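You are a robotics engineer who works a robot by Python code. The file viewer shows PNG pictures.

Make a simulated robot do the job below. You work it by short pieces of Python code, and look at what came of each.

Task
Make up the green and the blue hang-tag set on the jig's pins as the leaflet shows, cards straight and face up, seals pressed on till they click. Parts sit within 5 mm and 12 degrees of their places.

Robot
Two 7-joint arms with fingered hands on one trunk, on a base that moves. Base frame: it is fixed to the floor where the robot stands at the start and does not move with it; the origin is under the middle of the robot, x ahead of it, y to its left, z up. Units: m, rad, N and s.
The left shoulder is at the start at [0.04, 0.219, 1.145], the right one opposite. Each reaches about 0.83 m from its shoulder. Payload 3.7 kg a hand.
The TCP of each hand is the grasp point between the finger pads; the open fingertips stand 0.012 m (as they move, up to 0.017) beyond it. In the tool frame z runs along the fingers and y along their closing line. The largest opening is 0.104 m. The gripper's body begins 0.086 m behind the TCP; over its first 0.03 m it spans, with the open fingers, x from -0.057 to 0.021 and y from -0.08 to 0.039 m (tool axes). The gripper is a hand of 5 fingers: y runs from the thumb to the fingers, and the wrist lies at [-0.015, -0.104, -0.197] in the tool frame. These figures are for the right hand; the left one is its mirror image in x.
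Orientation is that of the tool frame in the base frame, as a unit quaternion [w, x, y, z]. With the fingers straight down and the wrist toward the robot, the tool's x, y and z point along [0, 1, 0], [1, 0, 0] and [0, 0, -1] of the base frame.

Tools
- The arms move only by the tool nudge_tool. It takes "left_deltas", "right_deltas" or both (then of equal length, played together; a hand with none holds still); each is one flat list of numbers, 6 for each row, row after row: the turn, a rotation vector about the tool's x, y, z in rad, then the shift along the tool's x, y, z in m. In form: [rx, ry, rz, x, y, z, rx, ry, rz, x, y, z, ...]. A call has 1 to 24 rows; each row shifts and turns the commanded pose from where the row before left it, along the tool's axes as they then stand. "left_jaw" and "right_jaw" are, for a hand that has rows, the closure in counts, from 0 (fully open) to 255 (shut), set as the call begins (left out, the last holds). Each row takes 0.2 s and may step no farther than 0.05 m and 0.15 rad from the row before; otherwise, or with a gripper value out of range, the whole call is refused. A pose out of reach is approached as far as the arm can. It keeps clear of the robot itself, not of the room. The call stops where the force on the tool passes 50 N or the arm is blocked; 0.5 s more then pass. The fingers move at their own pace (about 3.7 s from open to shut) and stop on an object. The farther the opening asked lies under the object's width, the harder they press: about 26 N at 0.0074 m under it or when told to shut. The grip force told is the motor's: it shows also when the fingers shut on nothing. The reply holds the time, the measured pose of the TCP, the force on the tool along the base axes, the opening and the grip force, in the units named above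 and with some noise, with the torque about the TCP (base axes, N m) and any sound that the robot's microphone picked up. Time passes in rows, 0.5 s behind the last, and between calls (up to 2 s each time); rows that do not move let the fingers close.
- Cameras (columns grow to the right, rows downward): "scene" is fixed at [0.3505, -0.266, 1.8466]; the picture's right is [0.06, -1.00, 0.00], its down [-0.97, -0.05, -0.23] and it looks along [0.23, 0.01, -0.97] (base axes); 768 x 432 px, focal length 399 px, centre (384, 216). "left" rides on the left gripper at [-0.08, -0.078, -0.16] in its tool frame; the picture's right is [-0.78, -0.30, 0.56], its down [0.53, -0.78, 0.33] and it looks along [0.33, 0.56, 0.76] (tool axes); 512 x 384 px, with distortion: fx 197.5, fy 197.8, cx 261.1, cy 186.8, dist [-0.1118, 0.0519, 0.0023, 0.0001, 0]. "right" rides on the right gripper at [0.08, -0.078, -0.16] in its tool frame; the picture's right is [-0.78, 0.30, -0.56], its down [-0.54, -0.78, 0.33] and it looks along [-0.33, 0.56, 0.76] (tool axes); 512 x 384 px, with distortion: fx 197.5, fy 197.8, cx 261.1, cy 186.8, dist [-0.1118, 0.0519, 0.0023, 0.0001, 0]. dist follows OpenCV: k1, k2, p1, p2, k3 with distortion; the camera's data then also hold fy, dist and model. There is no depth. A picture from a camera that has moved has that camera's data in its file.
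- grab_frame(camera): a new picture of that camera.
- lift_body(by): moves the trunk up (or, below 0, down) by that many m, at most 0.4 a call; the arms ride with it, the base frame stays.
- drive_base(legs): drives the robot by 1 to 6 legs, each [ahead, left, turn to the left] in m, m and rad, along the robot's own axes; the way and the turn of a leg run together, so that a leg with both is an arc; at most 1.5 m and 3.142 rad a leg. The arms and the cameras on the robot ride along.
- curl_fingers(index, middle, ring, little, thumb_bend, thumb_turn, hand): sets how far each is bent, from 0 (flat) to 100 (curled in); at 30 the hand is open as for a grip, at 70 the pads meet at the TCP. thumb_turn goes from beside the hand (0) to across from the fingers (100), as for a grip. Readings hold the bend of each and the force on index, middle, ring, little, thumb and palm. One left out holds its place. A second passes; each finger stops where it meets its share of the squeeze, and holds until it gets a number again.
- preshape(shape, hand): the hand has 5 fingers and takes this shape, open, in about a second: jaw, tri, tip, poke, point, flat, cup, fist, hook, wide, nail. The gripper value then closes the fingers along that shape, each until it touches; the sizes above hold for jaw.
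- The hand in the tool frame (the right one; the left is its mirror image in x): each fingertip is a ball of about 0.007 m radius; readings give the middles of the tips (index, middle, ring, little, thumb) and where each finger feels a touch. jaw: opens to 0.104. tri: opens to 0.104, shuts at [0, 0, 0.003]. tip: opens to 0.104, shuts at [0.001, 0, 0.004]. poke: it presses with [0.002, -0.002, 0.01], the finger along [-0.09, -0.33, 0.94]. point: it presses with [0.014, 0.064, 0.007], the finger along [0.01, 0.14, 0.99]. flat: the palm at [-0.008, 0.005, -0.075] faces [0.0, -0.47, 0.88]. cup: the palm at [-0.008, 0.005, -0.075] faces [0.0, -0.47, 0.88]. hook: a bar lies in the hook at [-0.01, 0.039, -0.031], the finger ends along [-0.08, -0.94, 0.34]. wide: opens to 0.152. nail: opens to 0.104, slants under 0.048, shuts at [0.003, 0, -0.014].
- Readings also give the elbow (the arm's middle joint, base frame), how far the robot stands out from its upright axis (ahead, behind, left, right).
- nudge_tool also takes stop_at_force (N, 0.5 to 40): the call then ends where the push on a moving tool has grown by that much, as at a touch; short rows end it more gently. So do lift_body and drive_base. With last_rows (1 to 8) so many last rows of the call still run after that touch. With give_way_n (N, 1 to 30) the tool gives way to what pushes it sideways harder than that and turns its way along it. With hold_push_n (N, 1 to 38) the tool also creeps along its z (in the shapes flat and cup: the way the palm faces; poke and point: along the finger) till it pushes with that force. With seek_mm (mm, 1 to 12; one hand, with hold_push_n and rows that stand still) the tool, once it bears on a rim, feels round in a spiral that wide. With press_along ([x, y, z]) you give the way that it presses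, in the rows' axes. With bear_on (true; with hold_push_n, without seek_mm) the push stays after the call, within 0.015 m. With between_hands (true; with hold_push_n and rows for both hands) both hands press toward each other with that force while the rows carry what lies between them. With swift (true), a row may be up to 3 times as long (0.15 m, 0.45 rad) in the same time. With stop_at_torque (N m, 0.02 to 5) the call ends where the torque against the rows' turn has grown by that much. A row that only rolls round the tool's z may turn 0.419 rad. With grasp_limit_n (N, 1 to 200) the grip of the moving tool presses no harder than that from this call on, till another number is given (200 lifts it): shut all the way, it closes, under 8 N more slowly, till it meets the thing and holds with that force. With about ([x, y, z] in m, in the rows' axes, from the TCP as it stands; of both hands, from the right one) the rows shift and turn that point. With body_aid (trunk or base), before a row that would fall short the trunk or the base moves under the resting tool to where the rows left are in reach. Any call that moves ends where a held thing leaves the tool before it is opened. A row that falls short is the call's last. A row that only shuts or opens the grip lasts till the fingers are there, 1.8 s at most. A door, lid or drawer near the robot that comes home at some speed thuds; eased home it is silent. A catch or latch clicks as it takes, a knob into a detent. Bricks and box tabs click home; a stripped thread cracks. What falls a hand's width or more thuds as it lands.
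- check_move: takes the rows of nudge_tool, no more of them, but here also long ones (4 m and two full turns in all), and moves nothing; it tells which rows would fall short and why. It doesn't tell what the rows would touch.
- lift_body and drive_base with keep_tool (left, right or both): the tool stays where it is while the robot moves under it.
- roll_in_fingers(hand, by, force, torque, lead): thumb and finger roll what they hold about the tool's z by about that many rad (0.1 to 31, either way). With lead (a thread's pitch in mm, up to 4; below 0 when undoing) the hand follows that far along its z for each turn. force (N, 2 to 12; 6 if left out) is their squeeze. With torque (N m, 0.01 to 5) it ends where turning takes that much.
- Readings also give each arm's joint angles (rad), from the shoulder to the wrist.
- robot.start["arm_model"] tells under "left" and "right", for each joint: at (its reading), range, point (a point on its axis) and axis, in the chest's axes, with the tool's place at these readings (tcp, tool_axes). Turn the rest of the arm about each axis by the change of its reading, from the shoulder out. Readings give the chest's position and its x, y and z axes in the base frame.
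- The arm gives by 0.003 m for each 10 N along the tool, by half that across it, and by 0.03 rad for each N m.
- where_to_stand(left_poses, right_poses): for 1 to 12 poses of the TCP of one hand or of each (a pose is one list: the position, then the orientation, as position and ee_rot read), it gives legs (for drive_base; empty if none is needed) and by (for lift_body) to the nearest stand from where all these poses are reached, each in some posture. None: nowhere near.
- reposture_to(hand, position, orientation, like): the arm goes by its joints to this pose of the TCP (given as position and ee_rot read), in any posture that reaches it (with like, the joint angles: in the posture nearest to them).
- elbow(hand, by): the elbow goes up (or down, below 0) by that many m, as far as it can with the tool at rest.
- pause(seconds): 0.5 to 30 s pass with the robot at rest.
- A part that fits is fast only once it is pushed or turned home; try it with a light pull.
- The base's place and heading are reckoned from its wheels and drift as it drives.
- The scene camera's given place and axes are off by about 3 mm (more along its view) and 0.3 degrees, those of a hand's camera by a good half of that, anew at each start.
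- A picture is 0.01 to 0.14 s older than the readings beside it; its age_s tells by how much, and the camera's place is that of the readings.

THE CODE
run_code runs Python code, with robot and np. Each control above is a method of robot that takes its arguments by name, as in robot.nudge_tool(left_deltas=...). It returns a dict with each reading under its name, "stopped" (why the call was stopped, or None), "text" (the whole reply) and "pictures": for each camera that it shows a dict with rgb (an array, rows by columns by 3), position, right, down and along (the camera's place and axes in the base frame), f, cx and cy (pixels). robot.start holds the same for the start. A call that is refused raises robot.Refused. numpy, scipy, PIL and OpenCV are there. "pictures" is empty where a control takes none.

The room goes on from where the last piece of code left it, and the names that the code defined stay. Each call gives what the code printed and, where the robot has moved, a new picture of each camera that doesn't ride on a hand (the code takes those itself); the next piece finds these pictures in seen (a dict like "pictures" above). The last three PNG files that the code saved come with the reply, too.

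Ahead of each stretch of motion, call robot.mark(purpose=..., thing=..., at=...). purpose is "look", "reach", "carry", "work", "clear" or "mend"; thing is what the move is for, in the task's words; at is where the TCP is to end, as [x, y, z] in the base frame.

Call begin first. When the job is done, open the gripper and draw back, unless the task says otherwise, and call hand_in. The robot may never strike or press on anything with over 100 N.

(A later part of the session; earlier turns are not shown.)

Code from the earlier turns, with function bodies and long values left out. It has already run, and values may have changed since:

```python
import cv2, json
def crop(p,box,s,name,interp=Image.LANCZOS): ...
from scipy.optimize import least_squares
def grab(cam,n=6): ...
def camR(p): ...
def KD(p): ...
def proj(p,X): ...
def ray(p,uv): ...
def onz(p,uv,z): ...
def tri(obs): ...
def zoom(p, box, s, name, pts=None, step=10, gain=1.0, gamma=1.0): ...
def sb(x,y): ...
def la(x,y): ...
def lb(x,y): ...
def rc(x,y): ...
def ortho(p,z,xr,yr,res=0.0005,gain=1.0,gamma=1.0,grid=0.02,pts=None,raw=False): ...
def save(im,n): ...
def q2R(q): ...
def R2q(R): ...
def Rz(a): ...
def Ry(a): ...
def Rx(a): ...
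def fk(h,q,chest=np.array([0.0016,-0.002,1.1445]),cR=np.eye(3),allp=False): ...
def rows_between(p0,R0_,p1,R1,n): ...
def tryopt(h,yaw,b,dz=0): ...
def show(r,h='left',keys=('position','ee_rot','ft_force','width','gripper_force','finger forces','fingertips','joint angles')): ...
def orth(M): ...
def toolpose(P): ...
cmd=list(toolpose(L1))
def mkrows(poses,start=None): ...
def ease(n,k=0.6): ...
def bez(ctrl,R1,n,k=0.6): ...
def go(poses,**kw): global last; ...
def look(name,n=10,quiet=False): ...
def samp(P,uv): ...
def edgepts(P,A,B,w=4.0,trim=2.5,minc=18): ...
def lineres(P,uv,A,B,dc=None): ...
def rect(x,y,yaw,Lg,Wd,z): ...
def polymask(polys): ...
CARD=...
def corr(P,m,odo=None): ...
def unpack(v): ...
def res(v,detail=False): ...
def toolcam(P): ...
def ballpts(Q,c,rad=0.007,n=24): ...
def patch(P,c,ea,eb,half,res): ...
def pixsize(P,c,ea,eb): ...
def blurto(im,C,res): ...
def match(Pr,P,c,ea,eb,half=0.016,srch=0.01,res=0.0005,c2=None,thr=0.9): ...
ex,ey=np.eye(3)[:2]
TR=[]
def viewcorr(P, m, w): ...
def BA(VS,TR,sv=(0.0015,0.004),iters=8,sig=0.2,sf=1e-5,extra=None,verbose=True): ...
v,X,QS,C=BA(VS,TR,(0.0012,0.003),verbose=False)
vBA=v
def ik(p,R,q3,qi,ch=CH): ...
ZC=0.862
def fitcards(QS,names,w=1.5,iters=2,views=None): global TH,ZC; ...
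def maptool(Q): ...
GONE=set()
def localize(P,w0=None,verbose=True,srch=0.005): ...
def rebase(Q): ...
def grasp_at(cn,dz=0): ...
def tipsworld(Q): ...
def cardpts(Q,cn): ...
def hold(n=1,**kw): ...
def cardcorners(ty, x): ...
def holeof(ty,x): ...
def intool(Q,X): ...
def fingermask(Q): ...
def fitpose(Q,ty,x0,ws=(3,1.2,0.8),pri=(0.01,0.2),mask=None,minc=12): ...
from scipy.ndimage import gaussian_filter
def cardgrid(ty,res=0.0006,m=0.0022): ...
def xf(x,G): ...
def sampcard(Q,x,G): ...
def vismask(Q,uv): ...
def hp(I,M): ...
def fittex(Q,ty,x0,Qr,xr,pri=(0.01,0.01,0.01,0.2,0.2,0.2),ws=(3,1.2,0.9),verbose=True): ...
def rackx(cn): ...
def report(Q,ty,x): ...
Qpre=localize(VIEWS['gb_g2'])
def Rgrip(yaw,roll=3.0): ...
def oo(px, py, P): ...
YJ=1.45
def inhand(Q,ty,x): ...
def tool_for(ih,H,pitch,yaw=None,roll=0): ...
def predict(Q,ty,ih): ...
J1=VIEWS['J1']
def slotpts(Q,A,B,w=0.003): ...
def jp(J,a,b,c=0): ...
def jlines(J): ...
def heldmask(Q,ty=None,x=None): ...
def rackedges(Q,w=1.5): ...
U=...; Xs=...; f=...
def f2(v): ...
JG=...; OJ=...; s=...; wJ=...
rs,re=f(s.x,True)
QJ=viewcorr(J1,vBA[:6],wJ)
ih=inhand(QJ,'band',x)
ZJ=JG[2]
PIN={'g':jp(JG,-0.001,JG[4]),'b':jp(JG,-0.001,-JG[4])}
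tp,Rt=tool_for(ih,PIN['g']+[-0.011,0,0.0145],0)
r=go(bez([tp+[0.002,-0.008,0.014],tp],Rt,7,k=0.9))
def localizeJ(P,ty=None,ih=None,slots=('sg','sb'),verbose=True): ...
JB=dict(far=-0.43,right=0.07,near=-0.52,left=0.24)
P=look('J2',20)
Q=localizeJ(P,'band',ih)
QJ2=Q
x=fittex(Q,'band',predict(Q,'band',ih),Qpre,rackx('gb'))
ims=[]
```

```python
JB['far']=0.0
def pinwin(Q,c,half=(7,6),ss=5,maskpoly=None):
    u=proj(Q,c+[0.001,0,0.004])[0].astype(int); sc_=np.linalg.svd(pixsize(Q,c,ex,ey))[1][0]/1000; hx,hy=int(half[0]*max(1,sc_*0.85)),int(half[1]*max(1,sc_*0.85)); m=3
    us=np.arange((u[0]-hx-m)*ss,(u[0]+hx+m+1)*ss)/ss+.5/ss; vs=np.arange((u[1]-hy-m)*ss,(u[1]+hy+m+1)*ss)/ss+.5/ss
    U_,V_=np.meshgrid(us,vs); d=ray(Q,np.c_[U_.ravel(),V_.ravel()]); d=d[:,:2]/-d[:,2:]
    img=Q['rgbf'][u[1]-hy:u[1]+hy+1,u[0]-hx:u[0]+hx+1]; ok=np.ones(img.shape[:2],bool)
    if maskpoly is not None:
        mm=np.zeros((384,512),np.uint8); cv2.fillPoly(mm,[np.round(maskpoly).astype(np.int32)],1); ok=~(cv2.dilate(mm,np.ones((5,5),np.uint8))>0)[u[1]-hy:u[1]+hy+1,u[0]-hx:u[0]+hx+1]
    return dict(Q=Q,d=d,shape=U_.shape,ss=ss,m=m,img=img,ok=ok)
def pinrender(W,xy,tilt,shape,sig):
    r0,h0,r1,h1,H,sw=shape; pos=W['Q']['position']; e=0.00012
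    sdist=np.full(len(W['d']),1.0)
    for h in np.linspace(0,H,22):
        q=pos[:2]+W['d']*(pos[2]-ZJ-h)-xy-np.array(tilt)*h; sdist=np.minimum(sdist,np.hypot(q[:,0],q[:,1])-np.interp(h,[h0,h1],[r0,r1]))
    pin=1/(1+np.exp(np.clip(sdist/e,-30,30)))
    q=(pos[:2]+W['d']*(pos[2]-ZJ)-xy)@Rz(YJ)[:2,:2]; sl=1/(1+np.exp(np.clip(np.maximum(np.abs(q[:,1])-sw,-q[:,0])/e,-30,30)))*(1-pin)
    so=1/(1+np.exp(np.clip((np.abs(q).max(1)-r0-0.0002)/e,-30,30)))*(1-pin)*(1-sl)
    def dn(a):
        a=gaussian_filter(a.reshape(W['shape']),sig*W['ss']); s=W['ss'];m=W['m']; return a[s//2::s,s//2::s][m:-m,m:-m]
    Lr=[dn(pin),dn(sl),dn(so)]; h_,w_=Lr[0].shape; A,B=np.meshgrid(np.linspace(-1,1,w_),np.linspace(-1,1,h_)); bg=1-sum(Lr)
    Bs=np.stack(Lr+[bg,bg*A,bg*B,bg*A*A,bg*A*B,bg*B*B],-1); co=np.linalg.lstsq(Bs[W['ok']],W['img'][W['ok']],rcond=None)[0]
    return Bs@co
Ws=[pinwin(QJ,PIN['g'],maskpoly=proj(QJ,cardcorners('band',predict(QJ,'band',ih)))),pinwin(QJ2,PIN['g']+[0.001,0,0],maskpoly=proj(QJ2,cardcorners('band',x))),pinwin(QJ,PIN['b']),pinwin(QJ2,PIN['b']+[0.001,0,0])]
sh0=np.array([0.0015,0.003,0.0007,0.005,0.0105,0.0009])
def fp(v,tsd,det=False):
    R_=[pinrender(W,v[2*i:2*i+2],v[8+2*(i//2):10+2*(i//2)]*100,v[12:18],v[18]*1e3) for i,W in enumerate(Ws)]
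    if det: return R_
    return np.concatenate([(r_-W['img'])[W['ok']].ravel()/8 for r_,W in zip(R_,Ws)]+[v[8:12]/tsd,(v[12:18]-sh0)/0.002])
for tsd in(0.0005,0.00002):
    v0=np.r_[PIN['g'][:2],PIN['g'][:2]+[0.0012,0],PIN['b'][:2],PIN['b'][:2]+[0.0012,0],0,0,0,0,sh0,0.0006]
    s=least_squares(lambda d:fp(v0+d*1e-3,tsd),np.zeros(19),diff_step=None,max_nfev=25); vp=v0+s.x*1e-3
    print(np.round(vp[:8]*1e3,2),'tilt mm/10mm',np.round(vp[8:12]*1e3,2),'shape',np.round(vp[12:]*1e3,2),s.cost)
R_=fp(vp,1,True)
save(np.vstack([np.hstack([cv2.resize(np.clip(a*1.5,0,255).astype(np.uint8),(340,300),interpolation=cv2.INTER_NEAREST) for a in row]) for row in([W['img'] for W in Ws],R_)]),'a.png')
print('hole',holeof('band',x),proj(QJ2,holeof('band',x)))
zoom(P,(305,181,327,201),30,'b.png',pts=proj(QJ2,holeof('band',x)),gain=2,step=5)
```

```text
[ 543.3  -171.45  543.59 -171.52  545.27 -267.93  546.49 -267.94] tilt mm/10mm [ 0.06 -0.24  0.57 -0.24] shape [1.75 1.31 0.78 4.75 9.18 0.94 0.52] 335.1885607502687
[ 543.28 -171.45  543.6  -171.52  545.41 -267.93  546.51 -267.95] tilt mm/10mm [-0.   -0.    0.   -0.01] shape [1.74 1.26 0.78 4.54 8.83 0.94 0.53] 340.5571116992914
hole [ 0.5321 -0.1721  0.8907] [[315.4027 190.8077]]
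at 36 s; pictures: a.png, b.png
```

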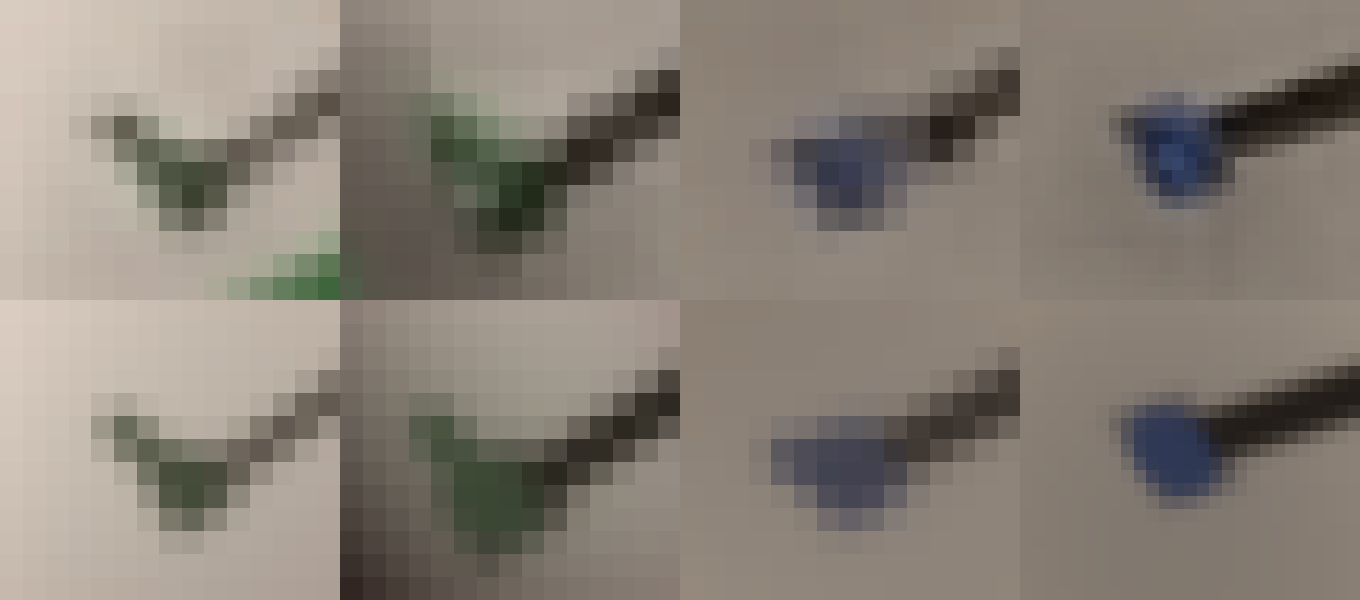

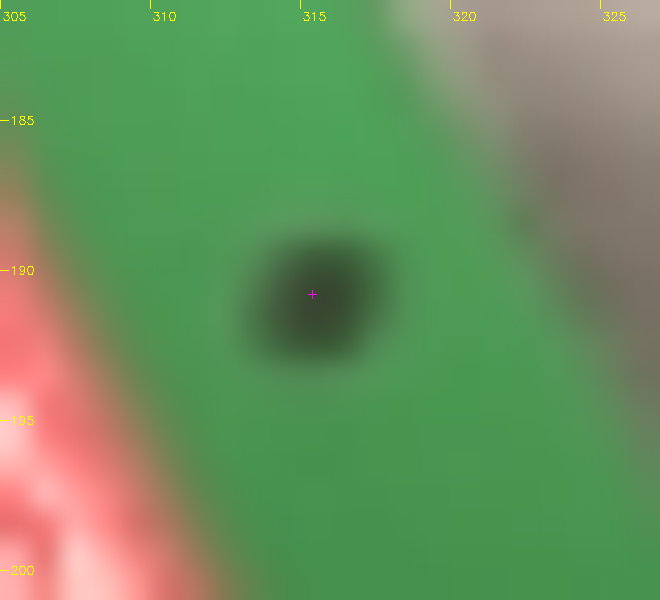

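```python
Q=localizeJ(P,'band',ih); rebase(Q)
W=pinwin(Q,PIN['g']+[0.001,0,0],maskpoly=proj(Q,cardcorners('band',predict(Q,'band',ih)))); SH=vp[12:18]
def fitpin(Q,c,maskpoly=None):
    W=pinwin(Q,c,maskpoly=maskpoly); s=least_squares(lambda d:(pinrender(W,c[:2]+d*1e-3,[0,0],SH,0.53)-W['img'])[W['ok']].ravel(),np.zeros(2)); return c[:2]+s.x*1e-3
print(fitpin(Q,PIN['g']+[0.001,0,0],proj(Q,cardcorners('band',predict(Q,'band',ih))))*1e3,fitpin(Q,PIN['b']+[0.001,0,0])*1e3, onz(Q,[[329.7,185.6]],ZJ+0.0075)*1e3)
QJ2=Q
```

```text
w [ 1.39  0.6  -0.29  1.72  3.11  1.22] sd [0.32 0.24 0.16 1.37 1.35 0.57] lm 2 [('far', 387, 0.17), ('near', 89, -0.01), ('left', 36, -0.03), ('sg', 2, 0.02), ('sb', 2, -0.01)] rack rms 0.09
map-cmd mm [-0.1   0.03 -0.05] mrad [-0.  -0.5 -0.4]
[ 543.5    -171.5257] [ 546.375  -267.9477] [[ 543.8458 -171.2674  883.8351]]
at 36 s; pictures: none, as the robot has not moved
```

```python
PIN={'g':np.array([0.5437,-0.1715,ZJ]),'b':np.array([0.5462,-0.26795,ZJ])}
REF={'gb':(Qpre,rackx('gb'))}
def held(name,cn,slots=('sg','sb'),n=14):
    global ih,Q,P,x
    ty=CARD[cn][0]; P=look(name,n,quiet=True); Q=localizeJ(P,ty,ih,slots); rebase(Q)
    x=fittex(Q,ty,predict(Q,ty,ih),*REF[cn]); report(Q,ty,x); ih=inhand(Q,ty,x)
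    return holeof(ty,x)
x=fittex(Q,'band',predict(Q,'band',ih),*REF['gb']); ih=inhand(Q,'band',x)
d=PIN['g']+[0,0,0.0125]-holeof('band',x)
r=go(bez([cmd[0]+d],cmd[1],3,k=0.9)); show(r,keys=('width','finger forces'))
H=held('J3','gb'); print('hole-pin mm',(H-PIN['g'])*1e3)
def pinzoom(k,name='a.png'):
    c=PIN[k]; u=proj(Q,c)[0].astype(int)
    save(np.hstack([zoom(P,(u[0]-40,u[1]-45,u[0]+30,u[1]+35),9,None,gain=1.6),zoom(P,(u[0]-12,u[1]-12,u[0]+8,u[1]+8),36,None,pts=proj(Q,[c,c+[0,0,0.009]]),gain=2.2,step=5)]),name)
pinzoom('g')
```

```text
edges [39, 55, 0, 67] tex res 0.17 centre [ 0.4759 -0.1737  0.891 ] deg [-0.3   0.35  1.69] sd [0.04 0.04 0.08 0.12 0.11 0.06]
t 36.8 stopped: None
   width 0.0295
   finger forces [6.5, 0.0, 0.0, 0.1, 5.2, 0.0]
   left_touch [[-0.0005, 0.0173, -0.008], None, None, None, [-0.0039, -0.0193, -0.0091]]
w [-0.49 -0.1  -0.36  0.44  0.53  0.93] sd [0.32 0.26 0.21 1.49 1.36 0.59] lm 2 [('far', 301, -0.23), ('near', 90, -0.13), ('left', 26, 0.03), ('sb', 2, -0.01)] rack rms 0.10
map-cmd mm [-1.47 -0.06 -0.16] mrad [-0.3 -1.4 -0.6]
edges [39, 55, 0, 70] tex res 0.17 centre [ 0.4861 -0.1732  0.8891] deg [-0.28  0.28  1.65] sd [0.04 0.04 0.08 0.12 0.11 0.06]
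  edge mids in tool mm [[-0.4, 17.2, -5.4], [-0.5, -20.1, -6.2]] hole in tool [-56.63  -1.38  -6.21] hole [ 0.5422 -0.1716  0.8888]
hole-pin mm [-1.4638 -0.1051 12.4366]
at 37 s; pictures: scene, a.png
```

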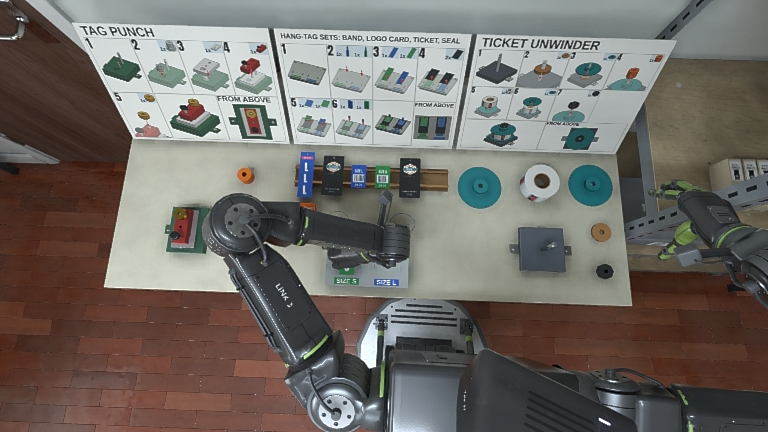

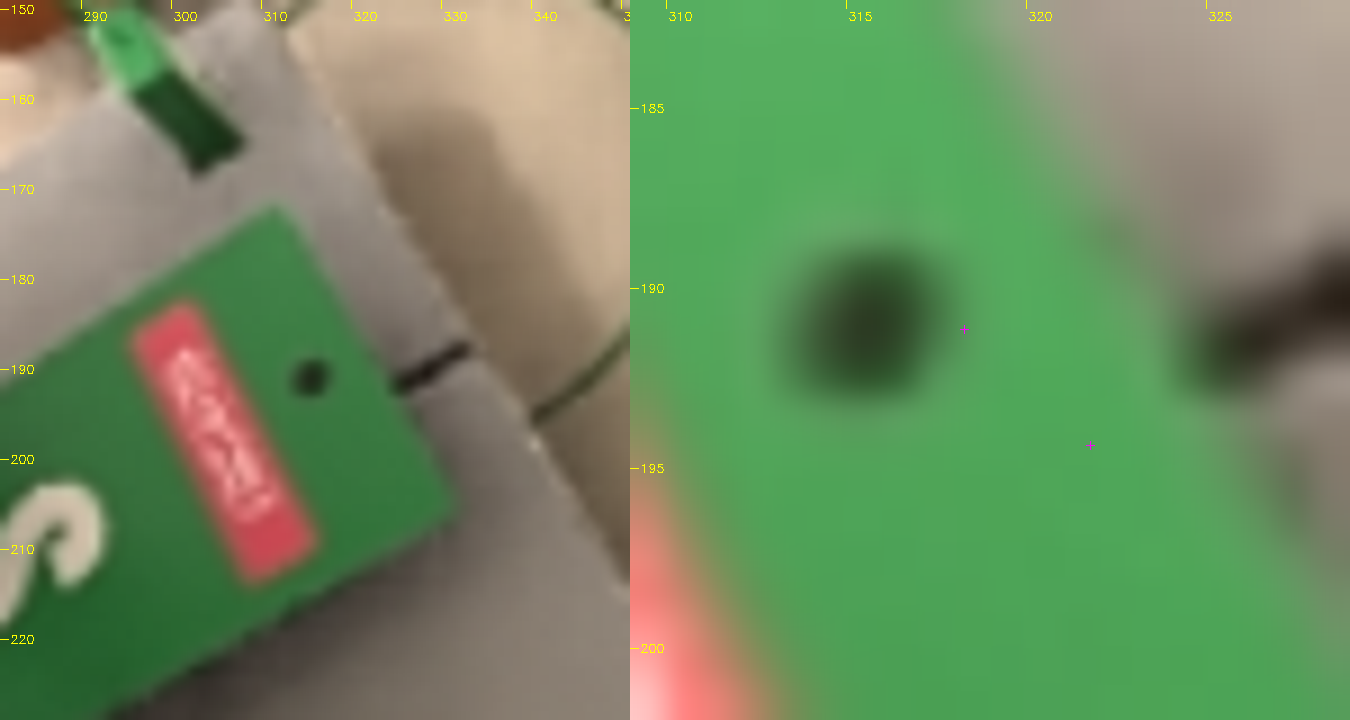

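```python
def sealx(Q,yface,x0,zr=(0.004,0.014)):
    s=np.arange(-0.0065,0.00651,0.0001); out=[]
    for z in np.linspace(*zr,6):
        g=samp(Q,proj(Q,np.c_[x0+s,np.full_like(s,yface),np.full_like(s,ZJ+z)]))[:,0]
        lo=g[50:81].mean(); a=np.clip((g[:65]-lo)/(g[:12].mean()-lo),0,1).sum(); b=np.clip((g[66:]-lo)/(g[-12:].mean()-lo),0,1).sum()
        out.append([x0+s[0]+(a-.5)*1e-4,x0+s[-1]-(b-.5)*1e-4])
    return np.array(out)
for q in(QJ,QJ2,Q):
    e=sealx(q,-0.1365,0.5428); print(np.round(e.mean(0)*1e3,2),np.round(e.mean(1)*1e3,2),fitpin(q,PIN['b'])*1e3)
```

```text
[539.66 546.27] [542.95 543.02 543.08 543.01 542.94 542.78] [ 545.4023 -267.92  ]
[540.12 546.24] [543.06 543.12 543.14 543.24 543.27 543.25] [ 546.375  -267.9477]
[539.86 545.97] [542.83 542.96 542.97 542.88 542.91 542.94] [ 546.1117 -268.019 ]
at 37 s; pictures: none, as the robot has not moved
```

```python
p0=cmd[0].copy()
r=go([(p0+[0.0013,0.0001,-0.0008],cmd[1]),(p0+[0.0013,0.0001,-0.003],cmd[1]),(p0+[0.0013,0.0001,-0.005],cmd[1]),(p0+[0.0013,0.0001,-0.007],cmd[1])]); show(r,keys=('width','finger forces','ft_force'))
H=held('J4','gb'); print('hole-pin mm',(H-PIN['g'])*1e3); print(sealx(Q,-0.1365,0.5428).mean()*1e3)
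pinzoom('g')
```

```text
t 37.9 stopped: None
   width 0.0295
   finger forces [6.4, 0.1, 0.0, 0.0, 5.2, 0.0]
   ft_force [-0.2, -0.2, -0.7]
   left_touch [[0.0, 0.0174, -0.0086], None, None, None, [-0.0045, -0.0188, -0.0095]]
w [-0.29  0.69 -0.56  1.18 -0.92 -0.34] sd [0.32 0.25 0.2  1.46 1.35 0.6 ] lm 2 [('far', 283, -0.4), ('near', 95, -0.09), ('left', 23, -0.06), ('sb', 2, 0.0)] rack rms 0.11
map-cmd mm [0.33 0.73 0.35] mrad [ 0.2 -0.9 -1.3]
edges [34, 55, 0, 71] tex res 0.17 centre [ 0.4877 -0.1724  0.8824] deg [-0.34  0.24  1.58] sd [0.04 0.04 0.08 0.12 0.11 0.06]
  edge mids in tool mm [[-0.4, 17.2, -5.3], [-0.4, -20.1, -6.2]] hole in tool [-56.62  -1.36  -6.18] hole [ 0.5439 -0.1708  0.8821]
hole-pin mm [0.1502 0.6666 5.8048]
543.0169850421248
at 38 s; pictures: scene, a.png
```

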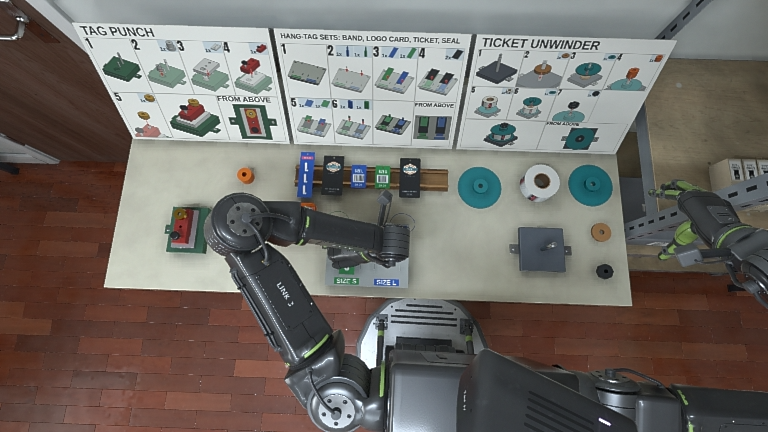

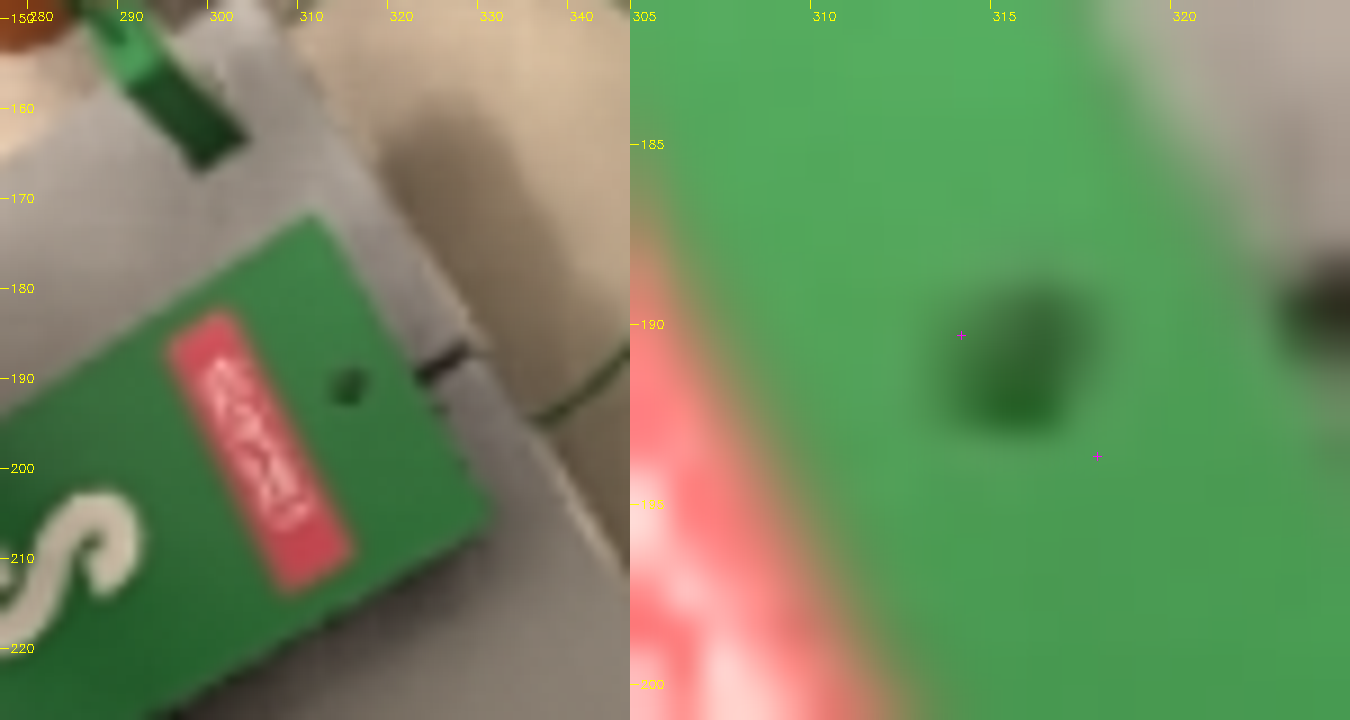

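```python
r=go(bez([cmd[0]+[-0.0001,-0.0007,-0.0025]],cmd[1],2),stop_at_force=2.5); show(r,keys=('width','finger forces','ft_force'))
H=held('J5','gb'); print('hole-pin mm',(H-PIN['g'])*1e3); pinzoom('g','b.png')
robot.mark(purpose='clear',thing='green band',at=list(cmd[0]))
r=hold(1,left_jaw=140); show(r)
P=look('J6',14,quiet=True); Q=localizeJ(P,'band',ih); rebase(Q)
x0=predict(Q,'band',ih); x0[2]=ZJ+0.001
x=fittex(Q,'band',x0,*REF['gb']); print('hole-pin mm',(holeof('band',x)-PIN['g'])*1e3); pinzoom('g')
zoom(P,(220,140,370,300),7,'c.png',gain=1.5)
```

```text
t 38.8 stopped: None
   width 0.0296
   finger forces [6.7, 0.0, 0.0, 0.0, 5.1, 0.0]
   ft_force [0.3, 0.6, 0.6]
   left_touch [[-0.0004, 0.017, -0.0083], None, None, None, [-0.0034, -0.0189, -0.0092]]
w [ 0.13  0.94  0.05  2.61  0.68 -0.37] sd [0.29 0.24 0.2  1.44 1.28 0.56] lm 2 [('far', 320, -0.17), ('near', 91, -0.1), ('left', 23, 0.05), ('sb', 2, 0.0)] rack rms 0.11
map-cmd mm [0.37 0.04 0.13] mrad [-0.7 -1.5 -0.1]
edges [33, 55, 0, 70] tex res 0.17 centre [ 0.4879 -0.173   0.88  ] deg [-0.57 -0.17  1.65] sd [0.04 0.05 0.08 0.12 0.11 0.06]
  edge mids in tool mm [[-0.4, 17.3, -5.3], [-0.5, -20.1, -6.3]] hole in tool [-56.61  -1.24  -6.51] hole [ 0.5441 -0.1714  0.8802]
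hole-pin mm [0.3985 0.1176 3.8453]
t 40.0 stopped: None
   position [0.4877, -0.1734, 0.8748]
   ee_rot [-0.006, -0.013, 1.0, 0.006]
   ft_force [0.4, 0.6, -0.3]
   width 0.0484
   gripper_force 0.1
   finger forces [0.0, 0.0, 0.0, 0.0, 0.1, 0.0]
   fingertips [[-0.0011, 0.0314, -0.0143], [0.0088, -0.0036, -0.0483], [0.0248, -0.0065, -0.0556], [0.0368, -0.0073, -0.063], [0.0002, -0.0312, -0.0143]]
   joint angles [1.934, 0.628, -2.281, 2.311, -1.634, 1.674, 0.044]
   left_mean force [0.02, 0.21, -0.11]
   right_mean force [-0.01, -0.34, -0.13]
w [ 0.    0.93 -0.39  2.2   0.89 -0.08] sd [0.29 0.24 0.2  1.43 1.27 0.55] lm 2 [('far', 353, -0.07), ('near', 92, -0.06), ('left', 23, -0.02), ('sb', 2, -0.0)] rack rms 0.11
map-cmd mm [-0.2   0.09 -0.5 ] mrad [-0.5  0.9  0.3]
edges [39, 63, 0, 72] tex res 0.14 centre [ 0.4877 -0.1727  0.8769] deg [-0.36 -0.17  1.59] sd [0.04 0.04 0.08 0.12 0.11 0.06]
hole-pin mm [0.2249 0.3373 0.7785]
at 40 s; pictures: scene, b.png, a.png, c.png
```

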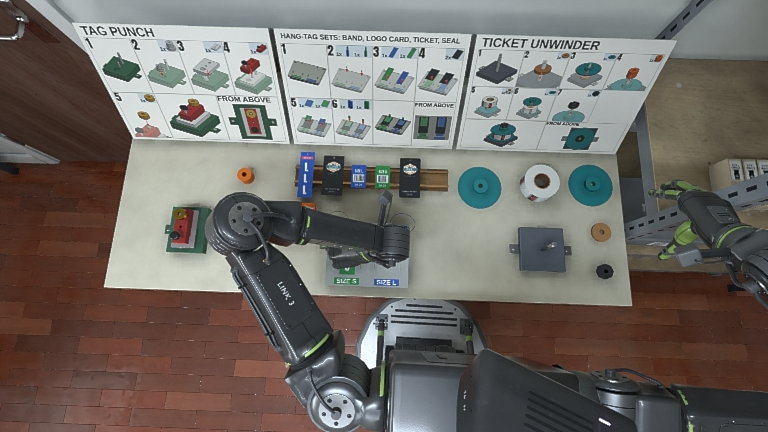

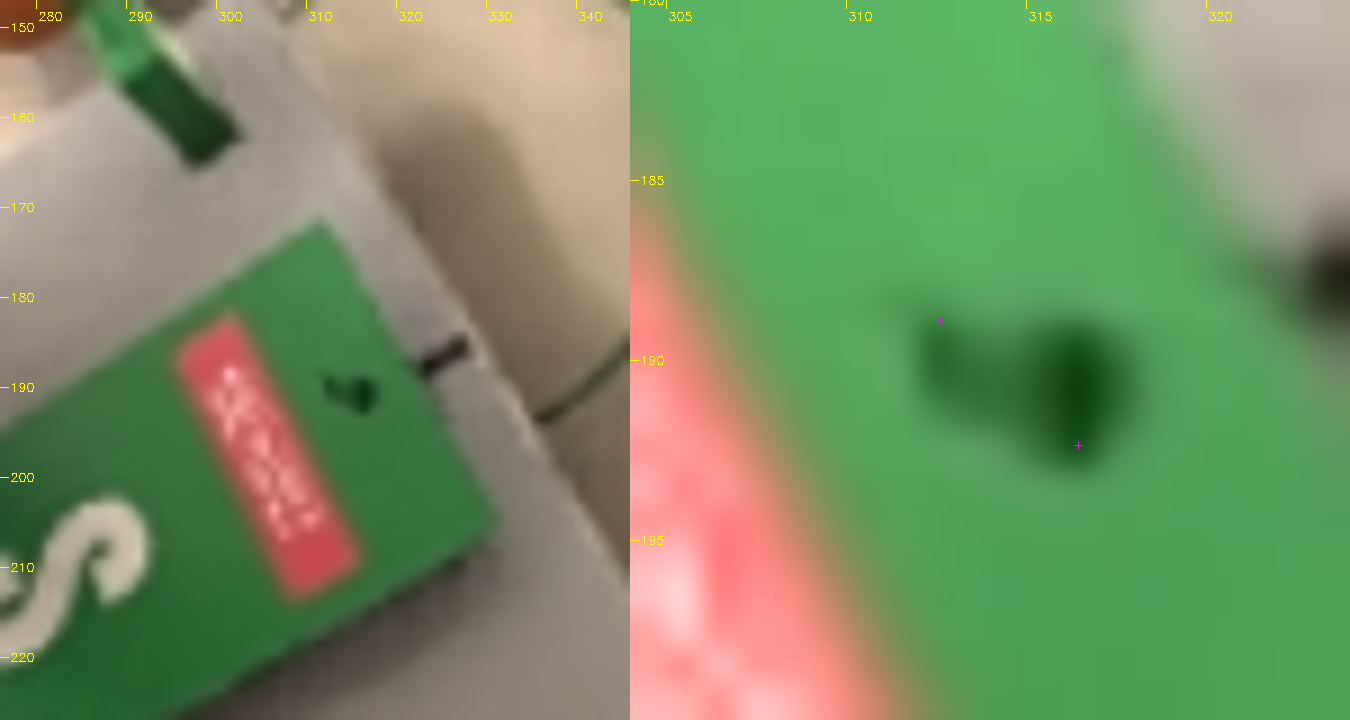

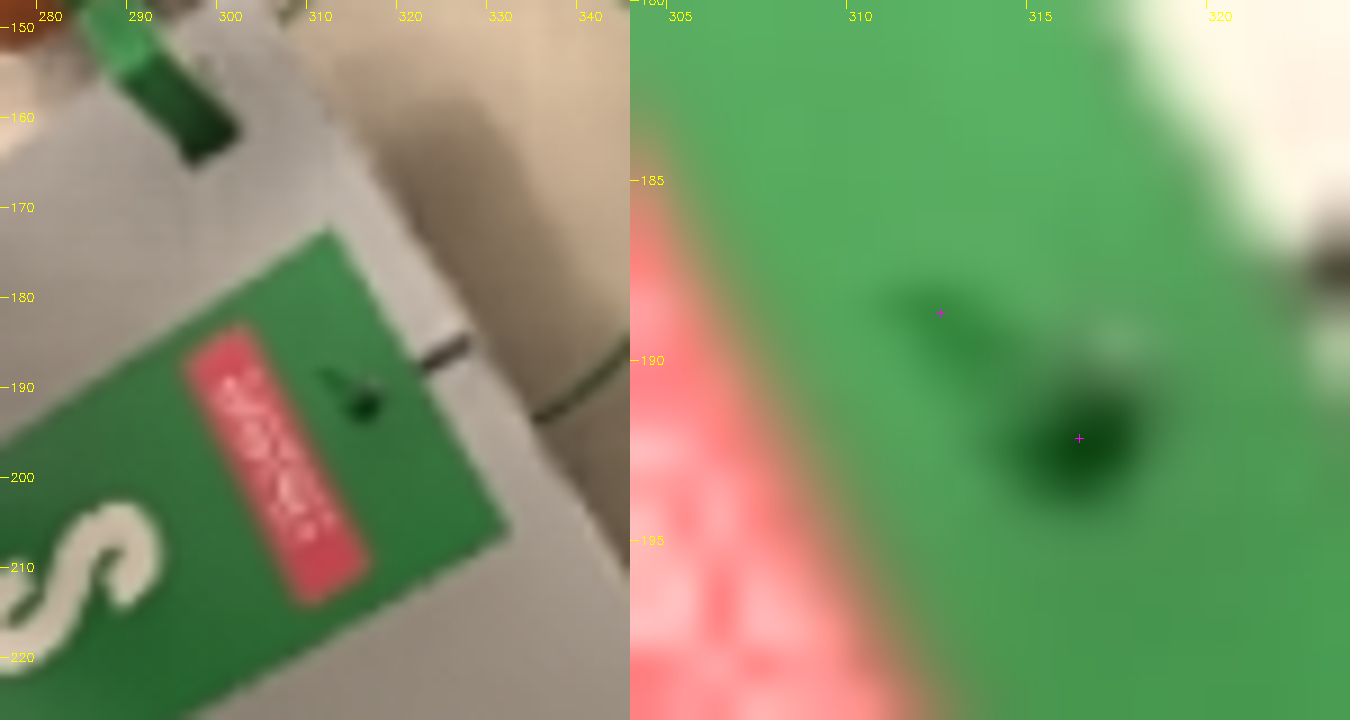

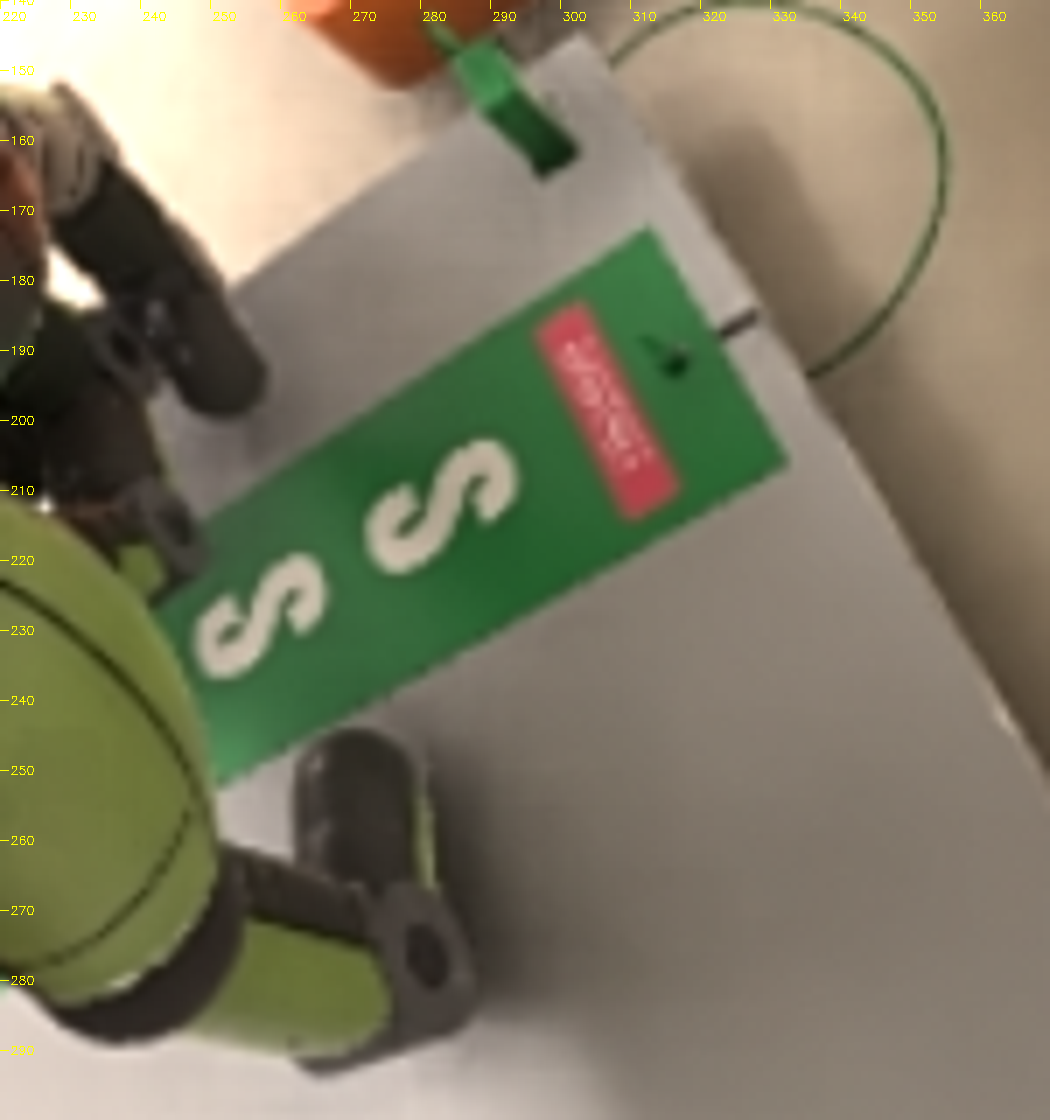

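```python
FINAL={'gb':x.copy()}
def gpose(cn,x=None,dz=0,zn=0.0057,roll=1.4,off=(-0.0004,0.0012)):
    x=rackx(cn) if x is None else x; yw=np.degrees(x[5])
    return np.array([x[0],x[1],ZC-zn+dz])+Rz(yw)@[off[0],off[1],0],Rgrip(yw,roll)
def arc(tp,Rt,n,ztop,k=0.9):
    p0=cmd[0].copy(); h=(ztop-0.125*(p0[2]+tp[2])/2)/0.875
    return bez([[p0[0],p0[1],h],[(p0[0]+tp[0])/2,(p0[1]+tp[1])/2,h],[tp[0],tp[1],h],tp],Rt,n,k)
tp,Rt=gpose('bb',dz=0.010)
robot.mark(purpose='reach',thing='blue band',at=list(gpose('bb')[0]))
poses=arc(tp,Rt,14,0.935); print(np.array([p for p,_ in poses])); print(robot.check_move(left_deltas=mkrows(poses))['text'])
r=go(poses); show(r,keys=('width','fingertips','joint angles'))
def localizeR(P,verbose=True):
    Q=localize(P,verbose=False); w=P['w'].copy(); ids=list(P['obs']); Xs=np.array([TR[i]['Xs'] for i in ids]).reshape(-1,3);U=np.array([P['obs'][i] for i in ids]).reshape(-1,2)
    P['mask']=heldmask(Q)
    for it in range(3):
        Q=viewcorr(P,vBA[:6],w); RE=rackedges(Q,2 if it==0 else 1.2)
        def f(w,det=False):
            q=viewcorr(P,vBA[:6],w); re=[lineres(q,uv,A,B,dc) for uv,A,B,dc in RE]
            if det: return re
            return np.concatenate([r_/0.2/np.sqrt(len(r_)/2)*wt for r_,wt in zip(re,W2)]+[(proj(q,Xs)-U).ravel()/0.15,w/np.array([.0012]*3+[.003]*3)])
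        W2=[1/np.sqrt(1+(r_.mean()/0.4)**2) for r_ in f(w,True)]
        s=least_squares(f,w,x_scale=1e-3); w=s.x
    P['w']=w
    if verbose: print('w',np.round(w*1e3,2),'sd',np.round(np.sqrt(np.diag(np.linalg.inv(s.jac.T@s.jac)))*1e3,2),'lm',len(U),'edges',np.round([r_.mean() for r_ in f(w,True)],2))
    return viewcorr(P,vBA[:6],w)
P=look('bb1',14,quiet=True); Q=localizeR(P); rebase(Q); report(Q,'band',rackx('bb'))
zoom(P,(210,140,380,300),7,'a.png',gain=1.4,pts=cardpts(Q,'bb'))
```

```text
[[ 0.4875 -0.1712  0.8797]
 [ 0.4901 -0.1695  0.8922]
 [ 0.4988 -0.1637  0.9075]
 [ 0.5149 -0.1531  0.9204]
 [ 0.5359 -0.1392  0.9291]
 [ 0.5598 -0.1234  0.9338]
 [ 0.585  -0.1067  0.935 ]
 [ 0.61   -0.0901  0.9326]
 [ 0.6337 -0.0745  0.9263]
 [ 0.6541 -0.061   0.9157]
 [ 0.6689 -0.0512  0.9008]
 [ 0.6763 -0.0463  0.8845]
 [ 0.6784 -0.0449  0.8719]
 [ 0.6786 -0.0448  0.8659]]
every row is in reach
left fingertips at the last pose, as now bent (base frame): [[0.68, -0.017, 0.881], [0.67, -0.053, 0.914], [0.655, -0.057, 0.922], [0.644, -0.058, 0.929], [0.68, -0.079, 0.88]]
t 43.8 stopped: None
   width 0.0484
   fingertips [[-0.0011, 0.0314, -0.0143], [0.0092, -0.004, -0.0467], [0.0251, -0.0068, -0.0551], [0.0358, -0.0083, -0.0618], [0.0002, -0.0312, -0.0143]]
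   joint angles [1.815, 0.744, -2.217, 1.559, -1.85, 1.59, -0.728]
w [-0.38  2.86 -0.03 -0.06 -2.76 -1.17] sd [0.31 0.36 0.17 2.02 1.73 0.92] lm 2 edges [ 0.05  0.1  -0.01 -0.21 -0.18  0.06 -0.04  0.04 -0.05]
map-cmd mm [0.59 0.91 0.92] mrad [ 7.5 -2.2  0.3]
  edge mids in tool mm [[0.2, 16.4, 5.7], [0.2, -20.9, 4.6]] hole in tool [-55.97  -2.28   5.28] hole [ 0.7352 -0.0445  0.8616]
at 44 s; pictures: scene, a.png
```

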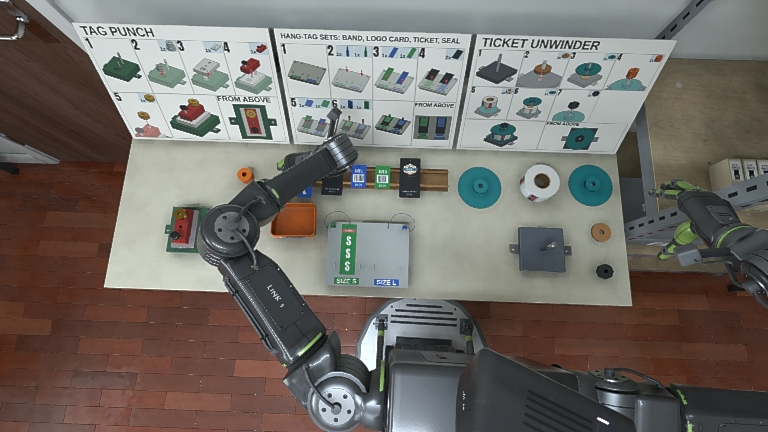

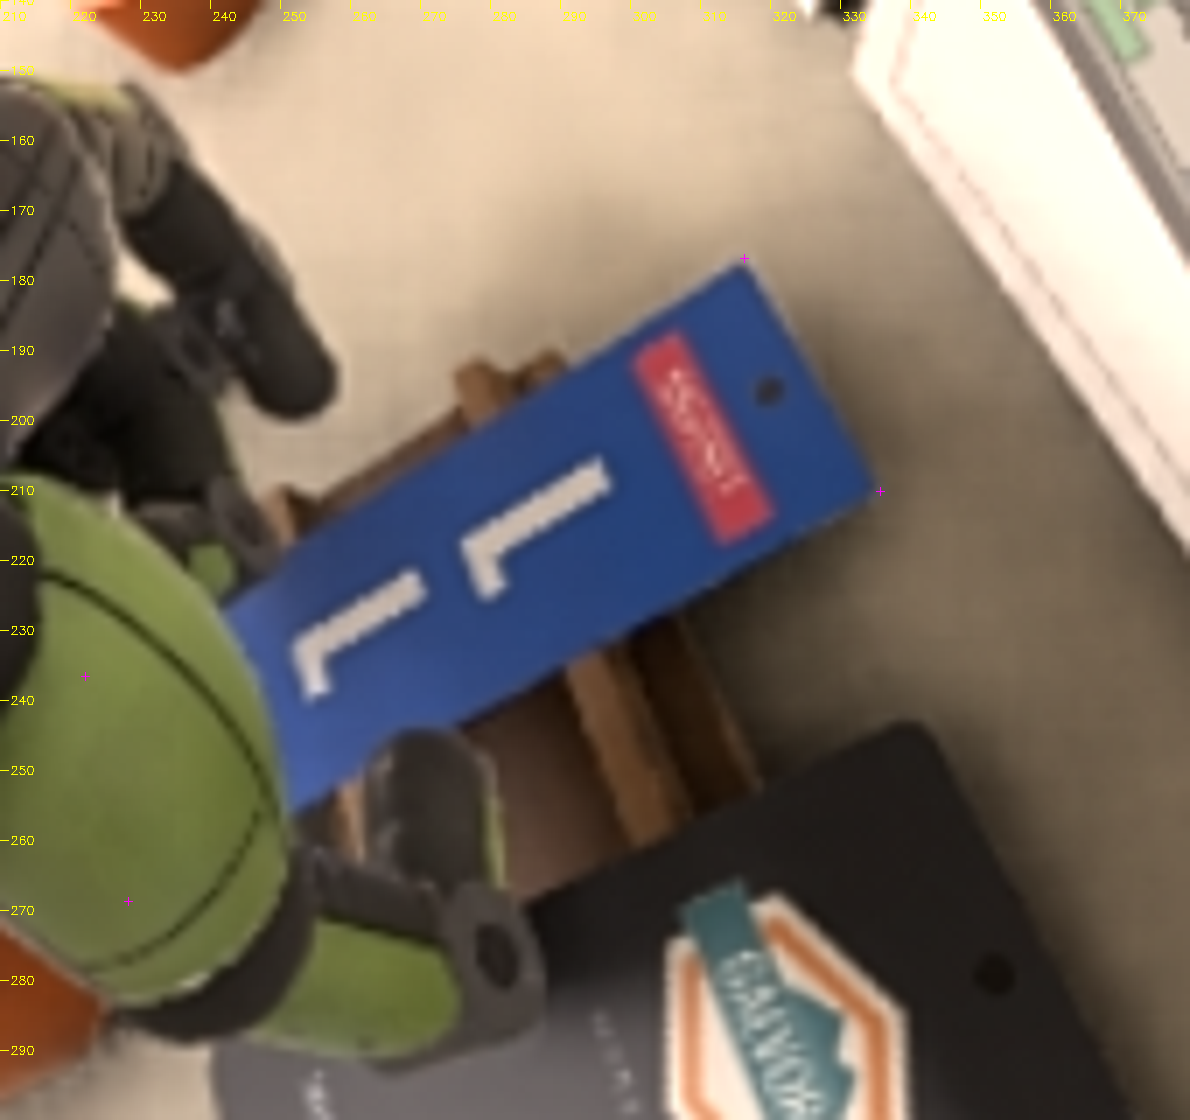

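```python
def descend(cn,**kw):
    global P,Q
    tp,Rt=gpose(cn,**kw)
    r=go(bez([tp],Rt,3,k=0.7),stop_at_force=3); show(r,keys=('width','finger forces','fingertips'))
    P=look(cn+'2',16,quiet=True); Q=localizeR(P); rebase(Q); report(Q,CARD[cn][0],rackx(cn)); REF[cn]=(Q,rackx(cn))
    return cmd[0]-tp
def close(cn,jaw):
    global P,Q,x,ih
    ty=CARD[cn][0]; GONE.add(cn)
    r=hold(1,left_jaw=jaw,grasp_limit_n=3); show(r,keys=('width','finger forces','fingertips','ft_force'))
    P=look(cn+'3',12,quiet=True); Q=localizeR(P); rebase(Q)
    x=fittex(Q,ty,rackx(cn),*REF[cn]); report(Q,ty,x); ih=inhand(Q,ty,x)
    zoom(P,(210,140,380,300),7,'a.png',gain=1.4)
e=descend('bb'); print(e*1e3)
if abs(e[2])<0.001 and abs(e[1])<0.0025: close('bb',184)
```

```text
t 44.8 stopped: None
   width 0.0484
   finger forces [0.1, 0.0, 0.1, 0.0, 1.8, 0.0]
   fingertips [[-0.0011, 0.0314, -0.0143], [0.0092, -0.004, -0.0467], [0.0251, -0.0068, -0.0551], [0.0358, -0.0083, -0.0618], [-0.0011, -0.031, -0.0147]]
   left_touch [None, None, None, None, [-0.0005, -0.0421, -0.0105]]
w [-0.42  1.69  0.92  0.28 -1.47 -2.54] sd [0.28 0.36 0.15 2.09 1.64 0.91] lm 1 edges [ 0.11  0.17 -0.04 -0.15 -0.24  0.06 -0.12  0.04  0.  ]
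map-cmd mm [ 0.65 -0.82  0.63] mrad [-0.3 -2.3  0.7]
  edge mids in tool mm [[0.2, 18.4, -4.6], [0.2, -18.9, -5.5]] hole in tool [-55.98  -0.28  -4.95] hole [ 0.7352 -0.0445  0.8616]
[ 0.6464 -0.8242  0.6335]
t 46.2 stopped: None
   width 0.0305
   finger forces [2.7, 0.0, 0.0, 0.0, 3.3, 0.0]
   fingertips [[-0.003, 0.0206, -0.0142], [0.0092, -0.0035, -0.0524], [0.025, -0.0067, -0.0592], [0.0361, -0.0078, -0.0657], [-0.0024, -0.0244, -0.0157]]
   ft_force [0.4, -0.3, 2.8]
   left_mean force [-0.16, 0.01, 0.44]
   left_touch [[0.0013, 0.0175, -0.0076], None, None, None, [-0.0021, -0.0199, -0.0091]]
   right_mean force [0.16, 0.11, 0.11]
w [-0.73  1.54 -0.09  1.21 -1.74 -2.24] sd [0.28 0.41 0.15 2.55 1.67 0.95] lm 1 edges [-0.05 -0.22 -0.05 -0.1  -0.02 -0.09]
map-cmd mm [-0.35 -0.32 -0.62] mrad [ 1.1  0.1 -0.8]
edges [39, 56, 0, 68] tex res 0.13 centre [ 0.6795 -0.0485  0.8616] deg [0.15 0.16 3.65] sd [0.03 0.04 0.08 0.13 0.12 0.06]
  edge mids in tool mm [[0.2, 16.2, -5.3], [-1.2, -21.1, -6.2]] hole in tool [-56.68  -0.29  -5.43] hole [ 0.7356 -0.0449  0.8615]
at 46 s; pictures: scene, a.png
```

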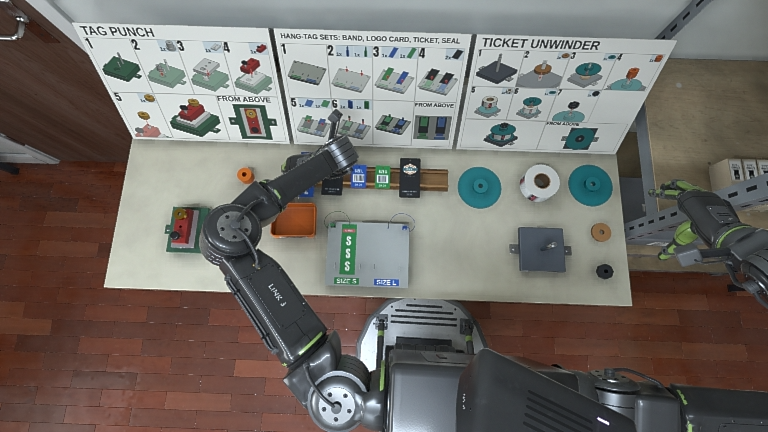

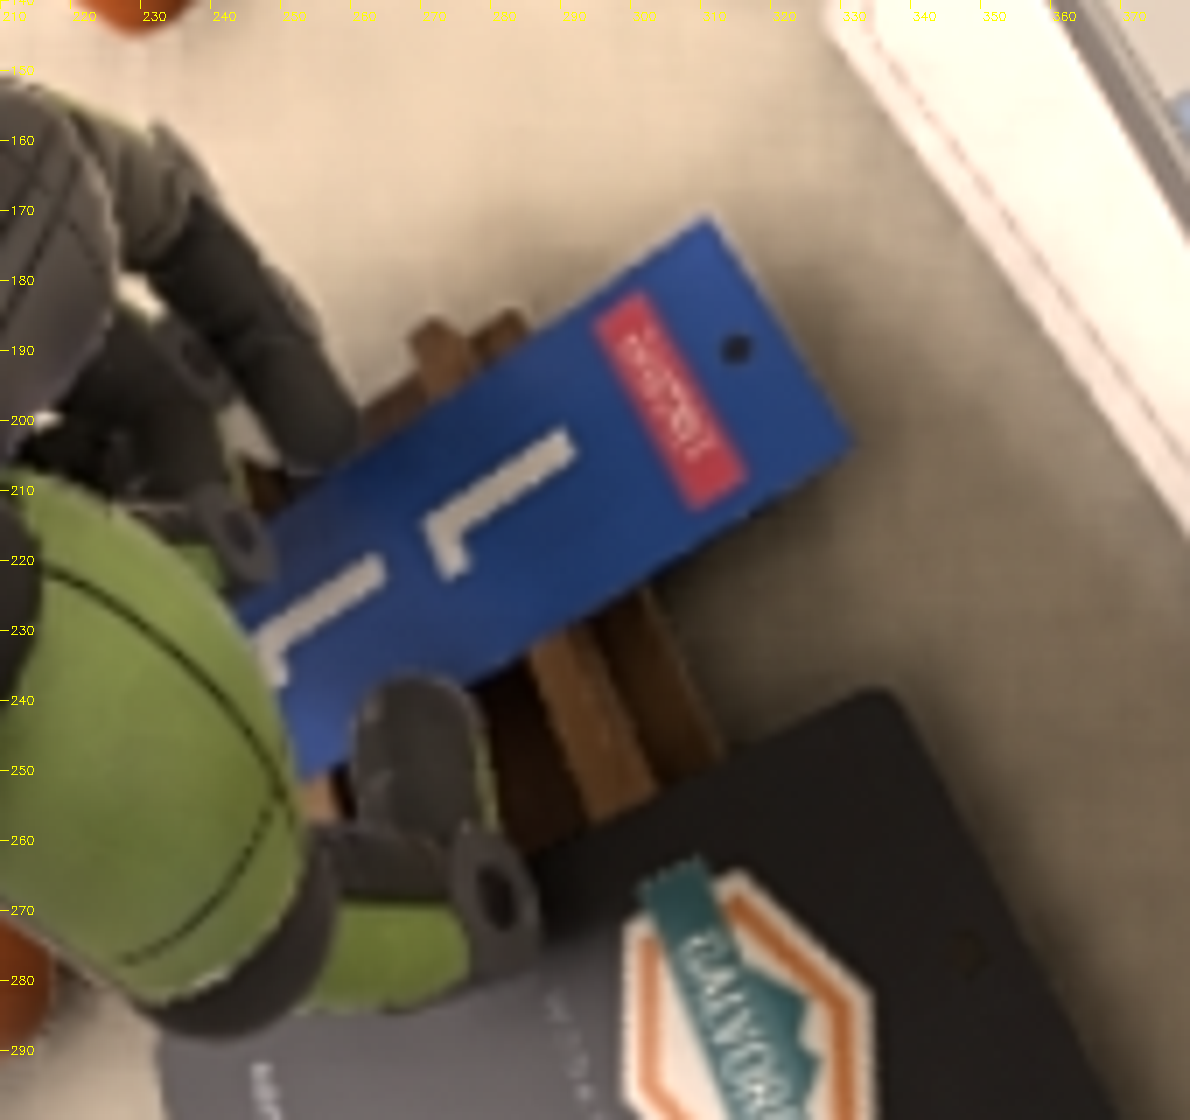

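```python
def carry(cn,k,n=16,ztop=0.925,hh=0.0145,slots=('sg','sb')):
    tp,Rt=tool_for(ih,PIN[k]+[0,0,hh],0)
    p0,R0_=cmd[0].copy(),cmd[1]; pre=[(p0+[0,0,0.003],R0_),(p0+[0,0,0.009],R0_)]
    cmd[0]=pre[-1][0]; mid=arc(tp+[0,0,0.004],Rt,n,ztop,k=0.7); cmd[0]=p0
    poses=pre+mid+[(tp,Rt)]
    c=robot.check_move(left_deltas=mkrows(poses))['text']; print(c.split('\n')[0])
    assert c.startswith('every')
    r=go(poses); show(r,keys=('width','finger forces','joint angles'))
    if r['stopped']: return None
    H=held(cn+'4',cn,slots); print('hole-pin mm',(H-PIN[k])*1e3); pinzoom(k); return H
robot.mark(purpose='carry',thing='blue band',at=list(tool_for(ih,PIN['b']+[0,0,0.004],0)[0]))
H=carry('bb','b')
zoom(P,(200,80,460,340),4,'b.png',gain=1.3,step=20)
```

```text
every row is in reach
t 50.4 stopped: None
   width 0.0296
   finger forces [2.1, 0.0, 0.0, 0.0, 3.9, 0.0]
   joint angles [1.85, 0.337, -2.075, 2.189, -1.456, 1.737, 0.18]
   left_touch [[0.0021, 0.016, -0.0078], None, None, None, [-0.002, -0.0205, -0.0075]]
w [-0.21  0.01 -1.08  0.32 -2.1   0.49] sd [0.33 0.23 0.22 1.16 1.02 0.72] lm 3 [('far', 131, 0.33), ('right', 33, 0.15), ('near', 18, 0.16), ('left', 35, 0.04), ('sg', 2, -0.05)] rack rms 0.14
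map-cmd mm [ 0.1  -1.09  0.78] mrad [-5.9  7.1  3.6]
edges [40, 56, 0, 64] tex res 0.17 centre [ 0.4905 -0.2715  0.8916] deg [ 1.   -4.42  2.3 ] sd [0.04 0.05 0.09 0.13 0.11 0.06]
  edge mids in tool mm [[0.1, 15.1, -5.7], [-1.8, -22.2, -5.7]] hole in tool [-56.77  -0.71 -10.13] hole [ 0.5464 -0.2693  0.8959]
hole-pin mm [ 0.2387 -1.3514 19.5639]
at 50 s; pictures: scene, a.png, b.png
```

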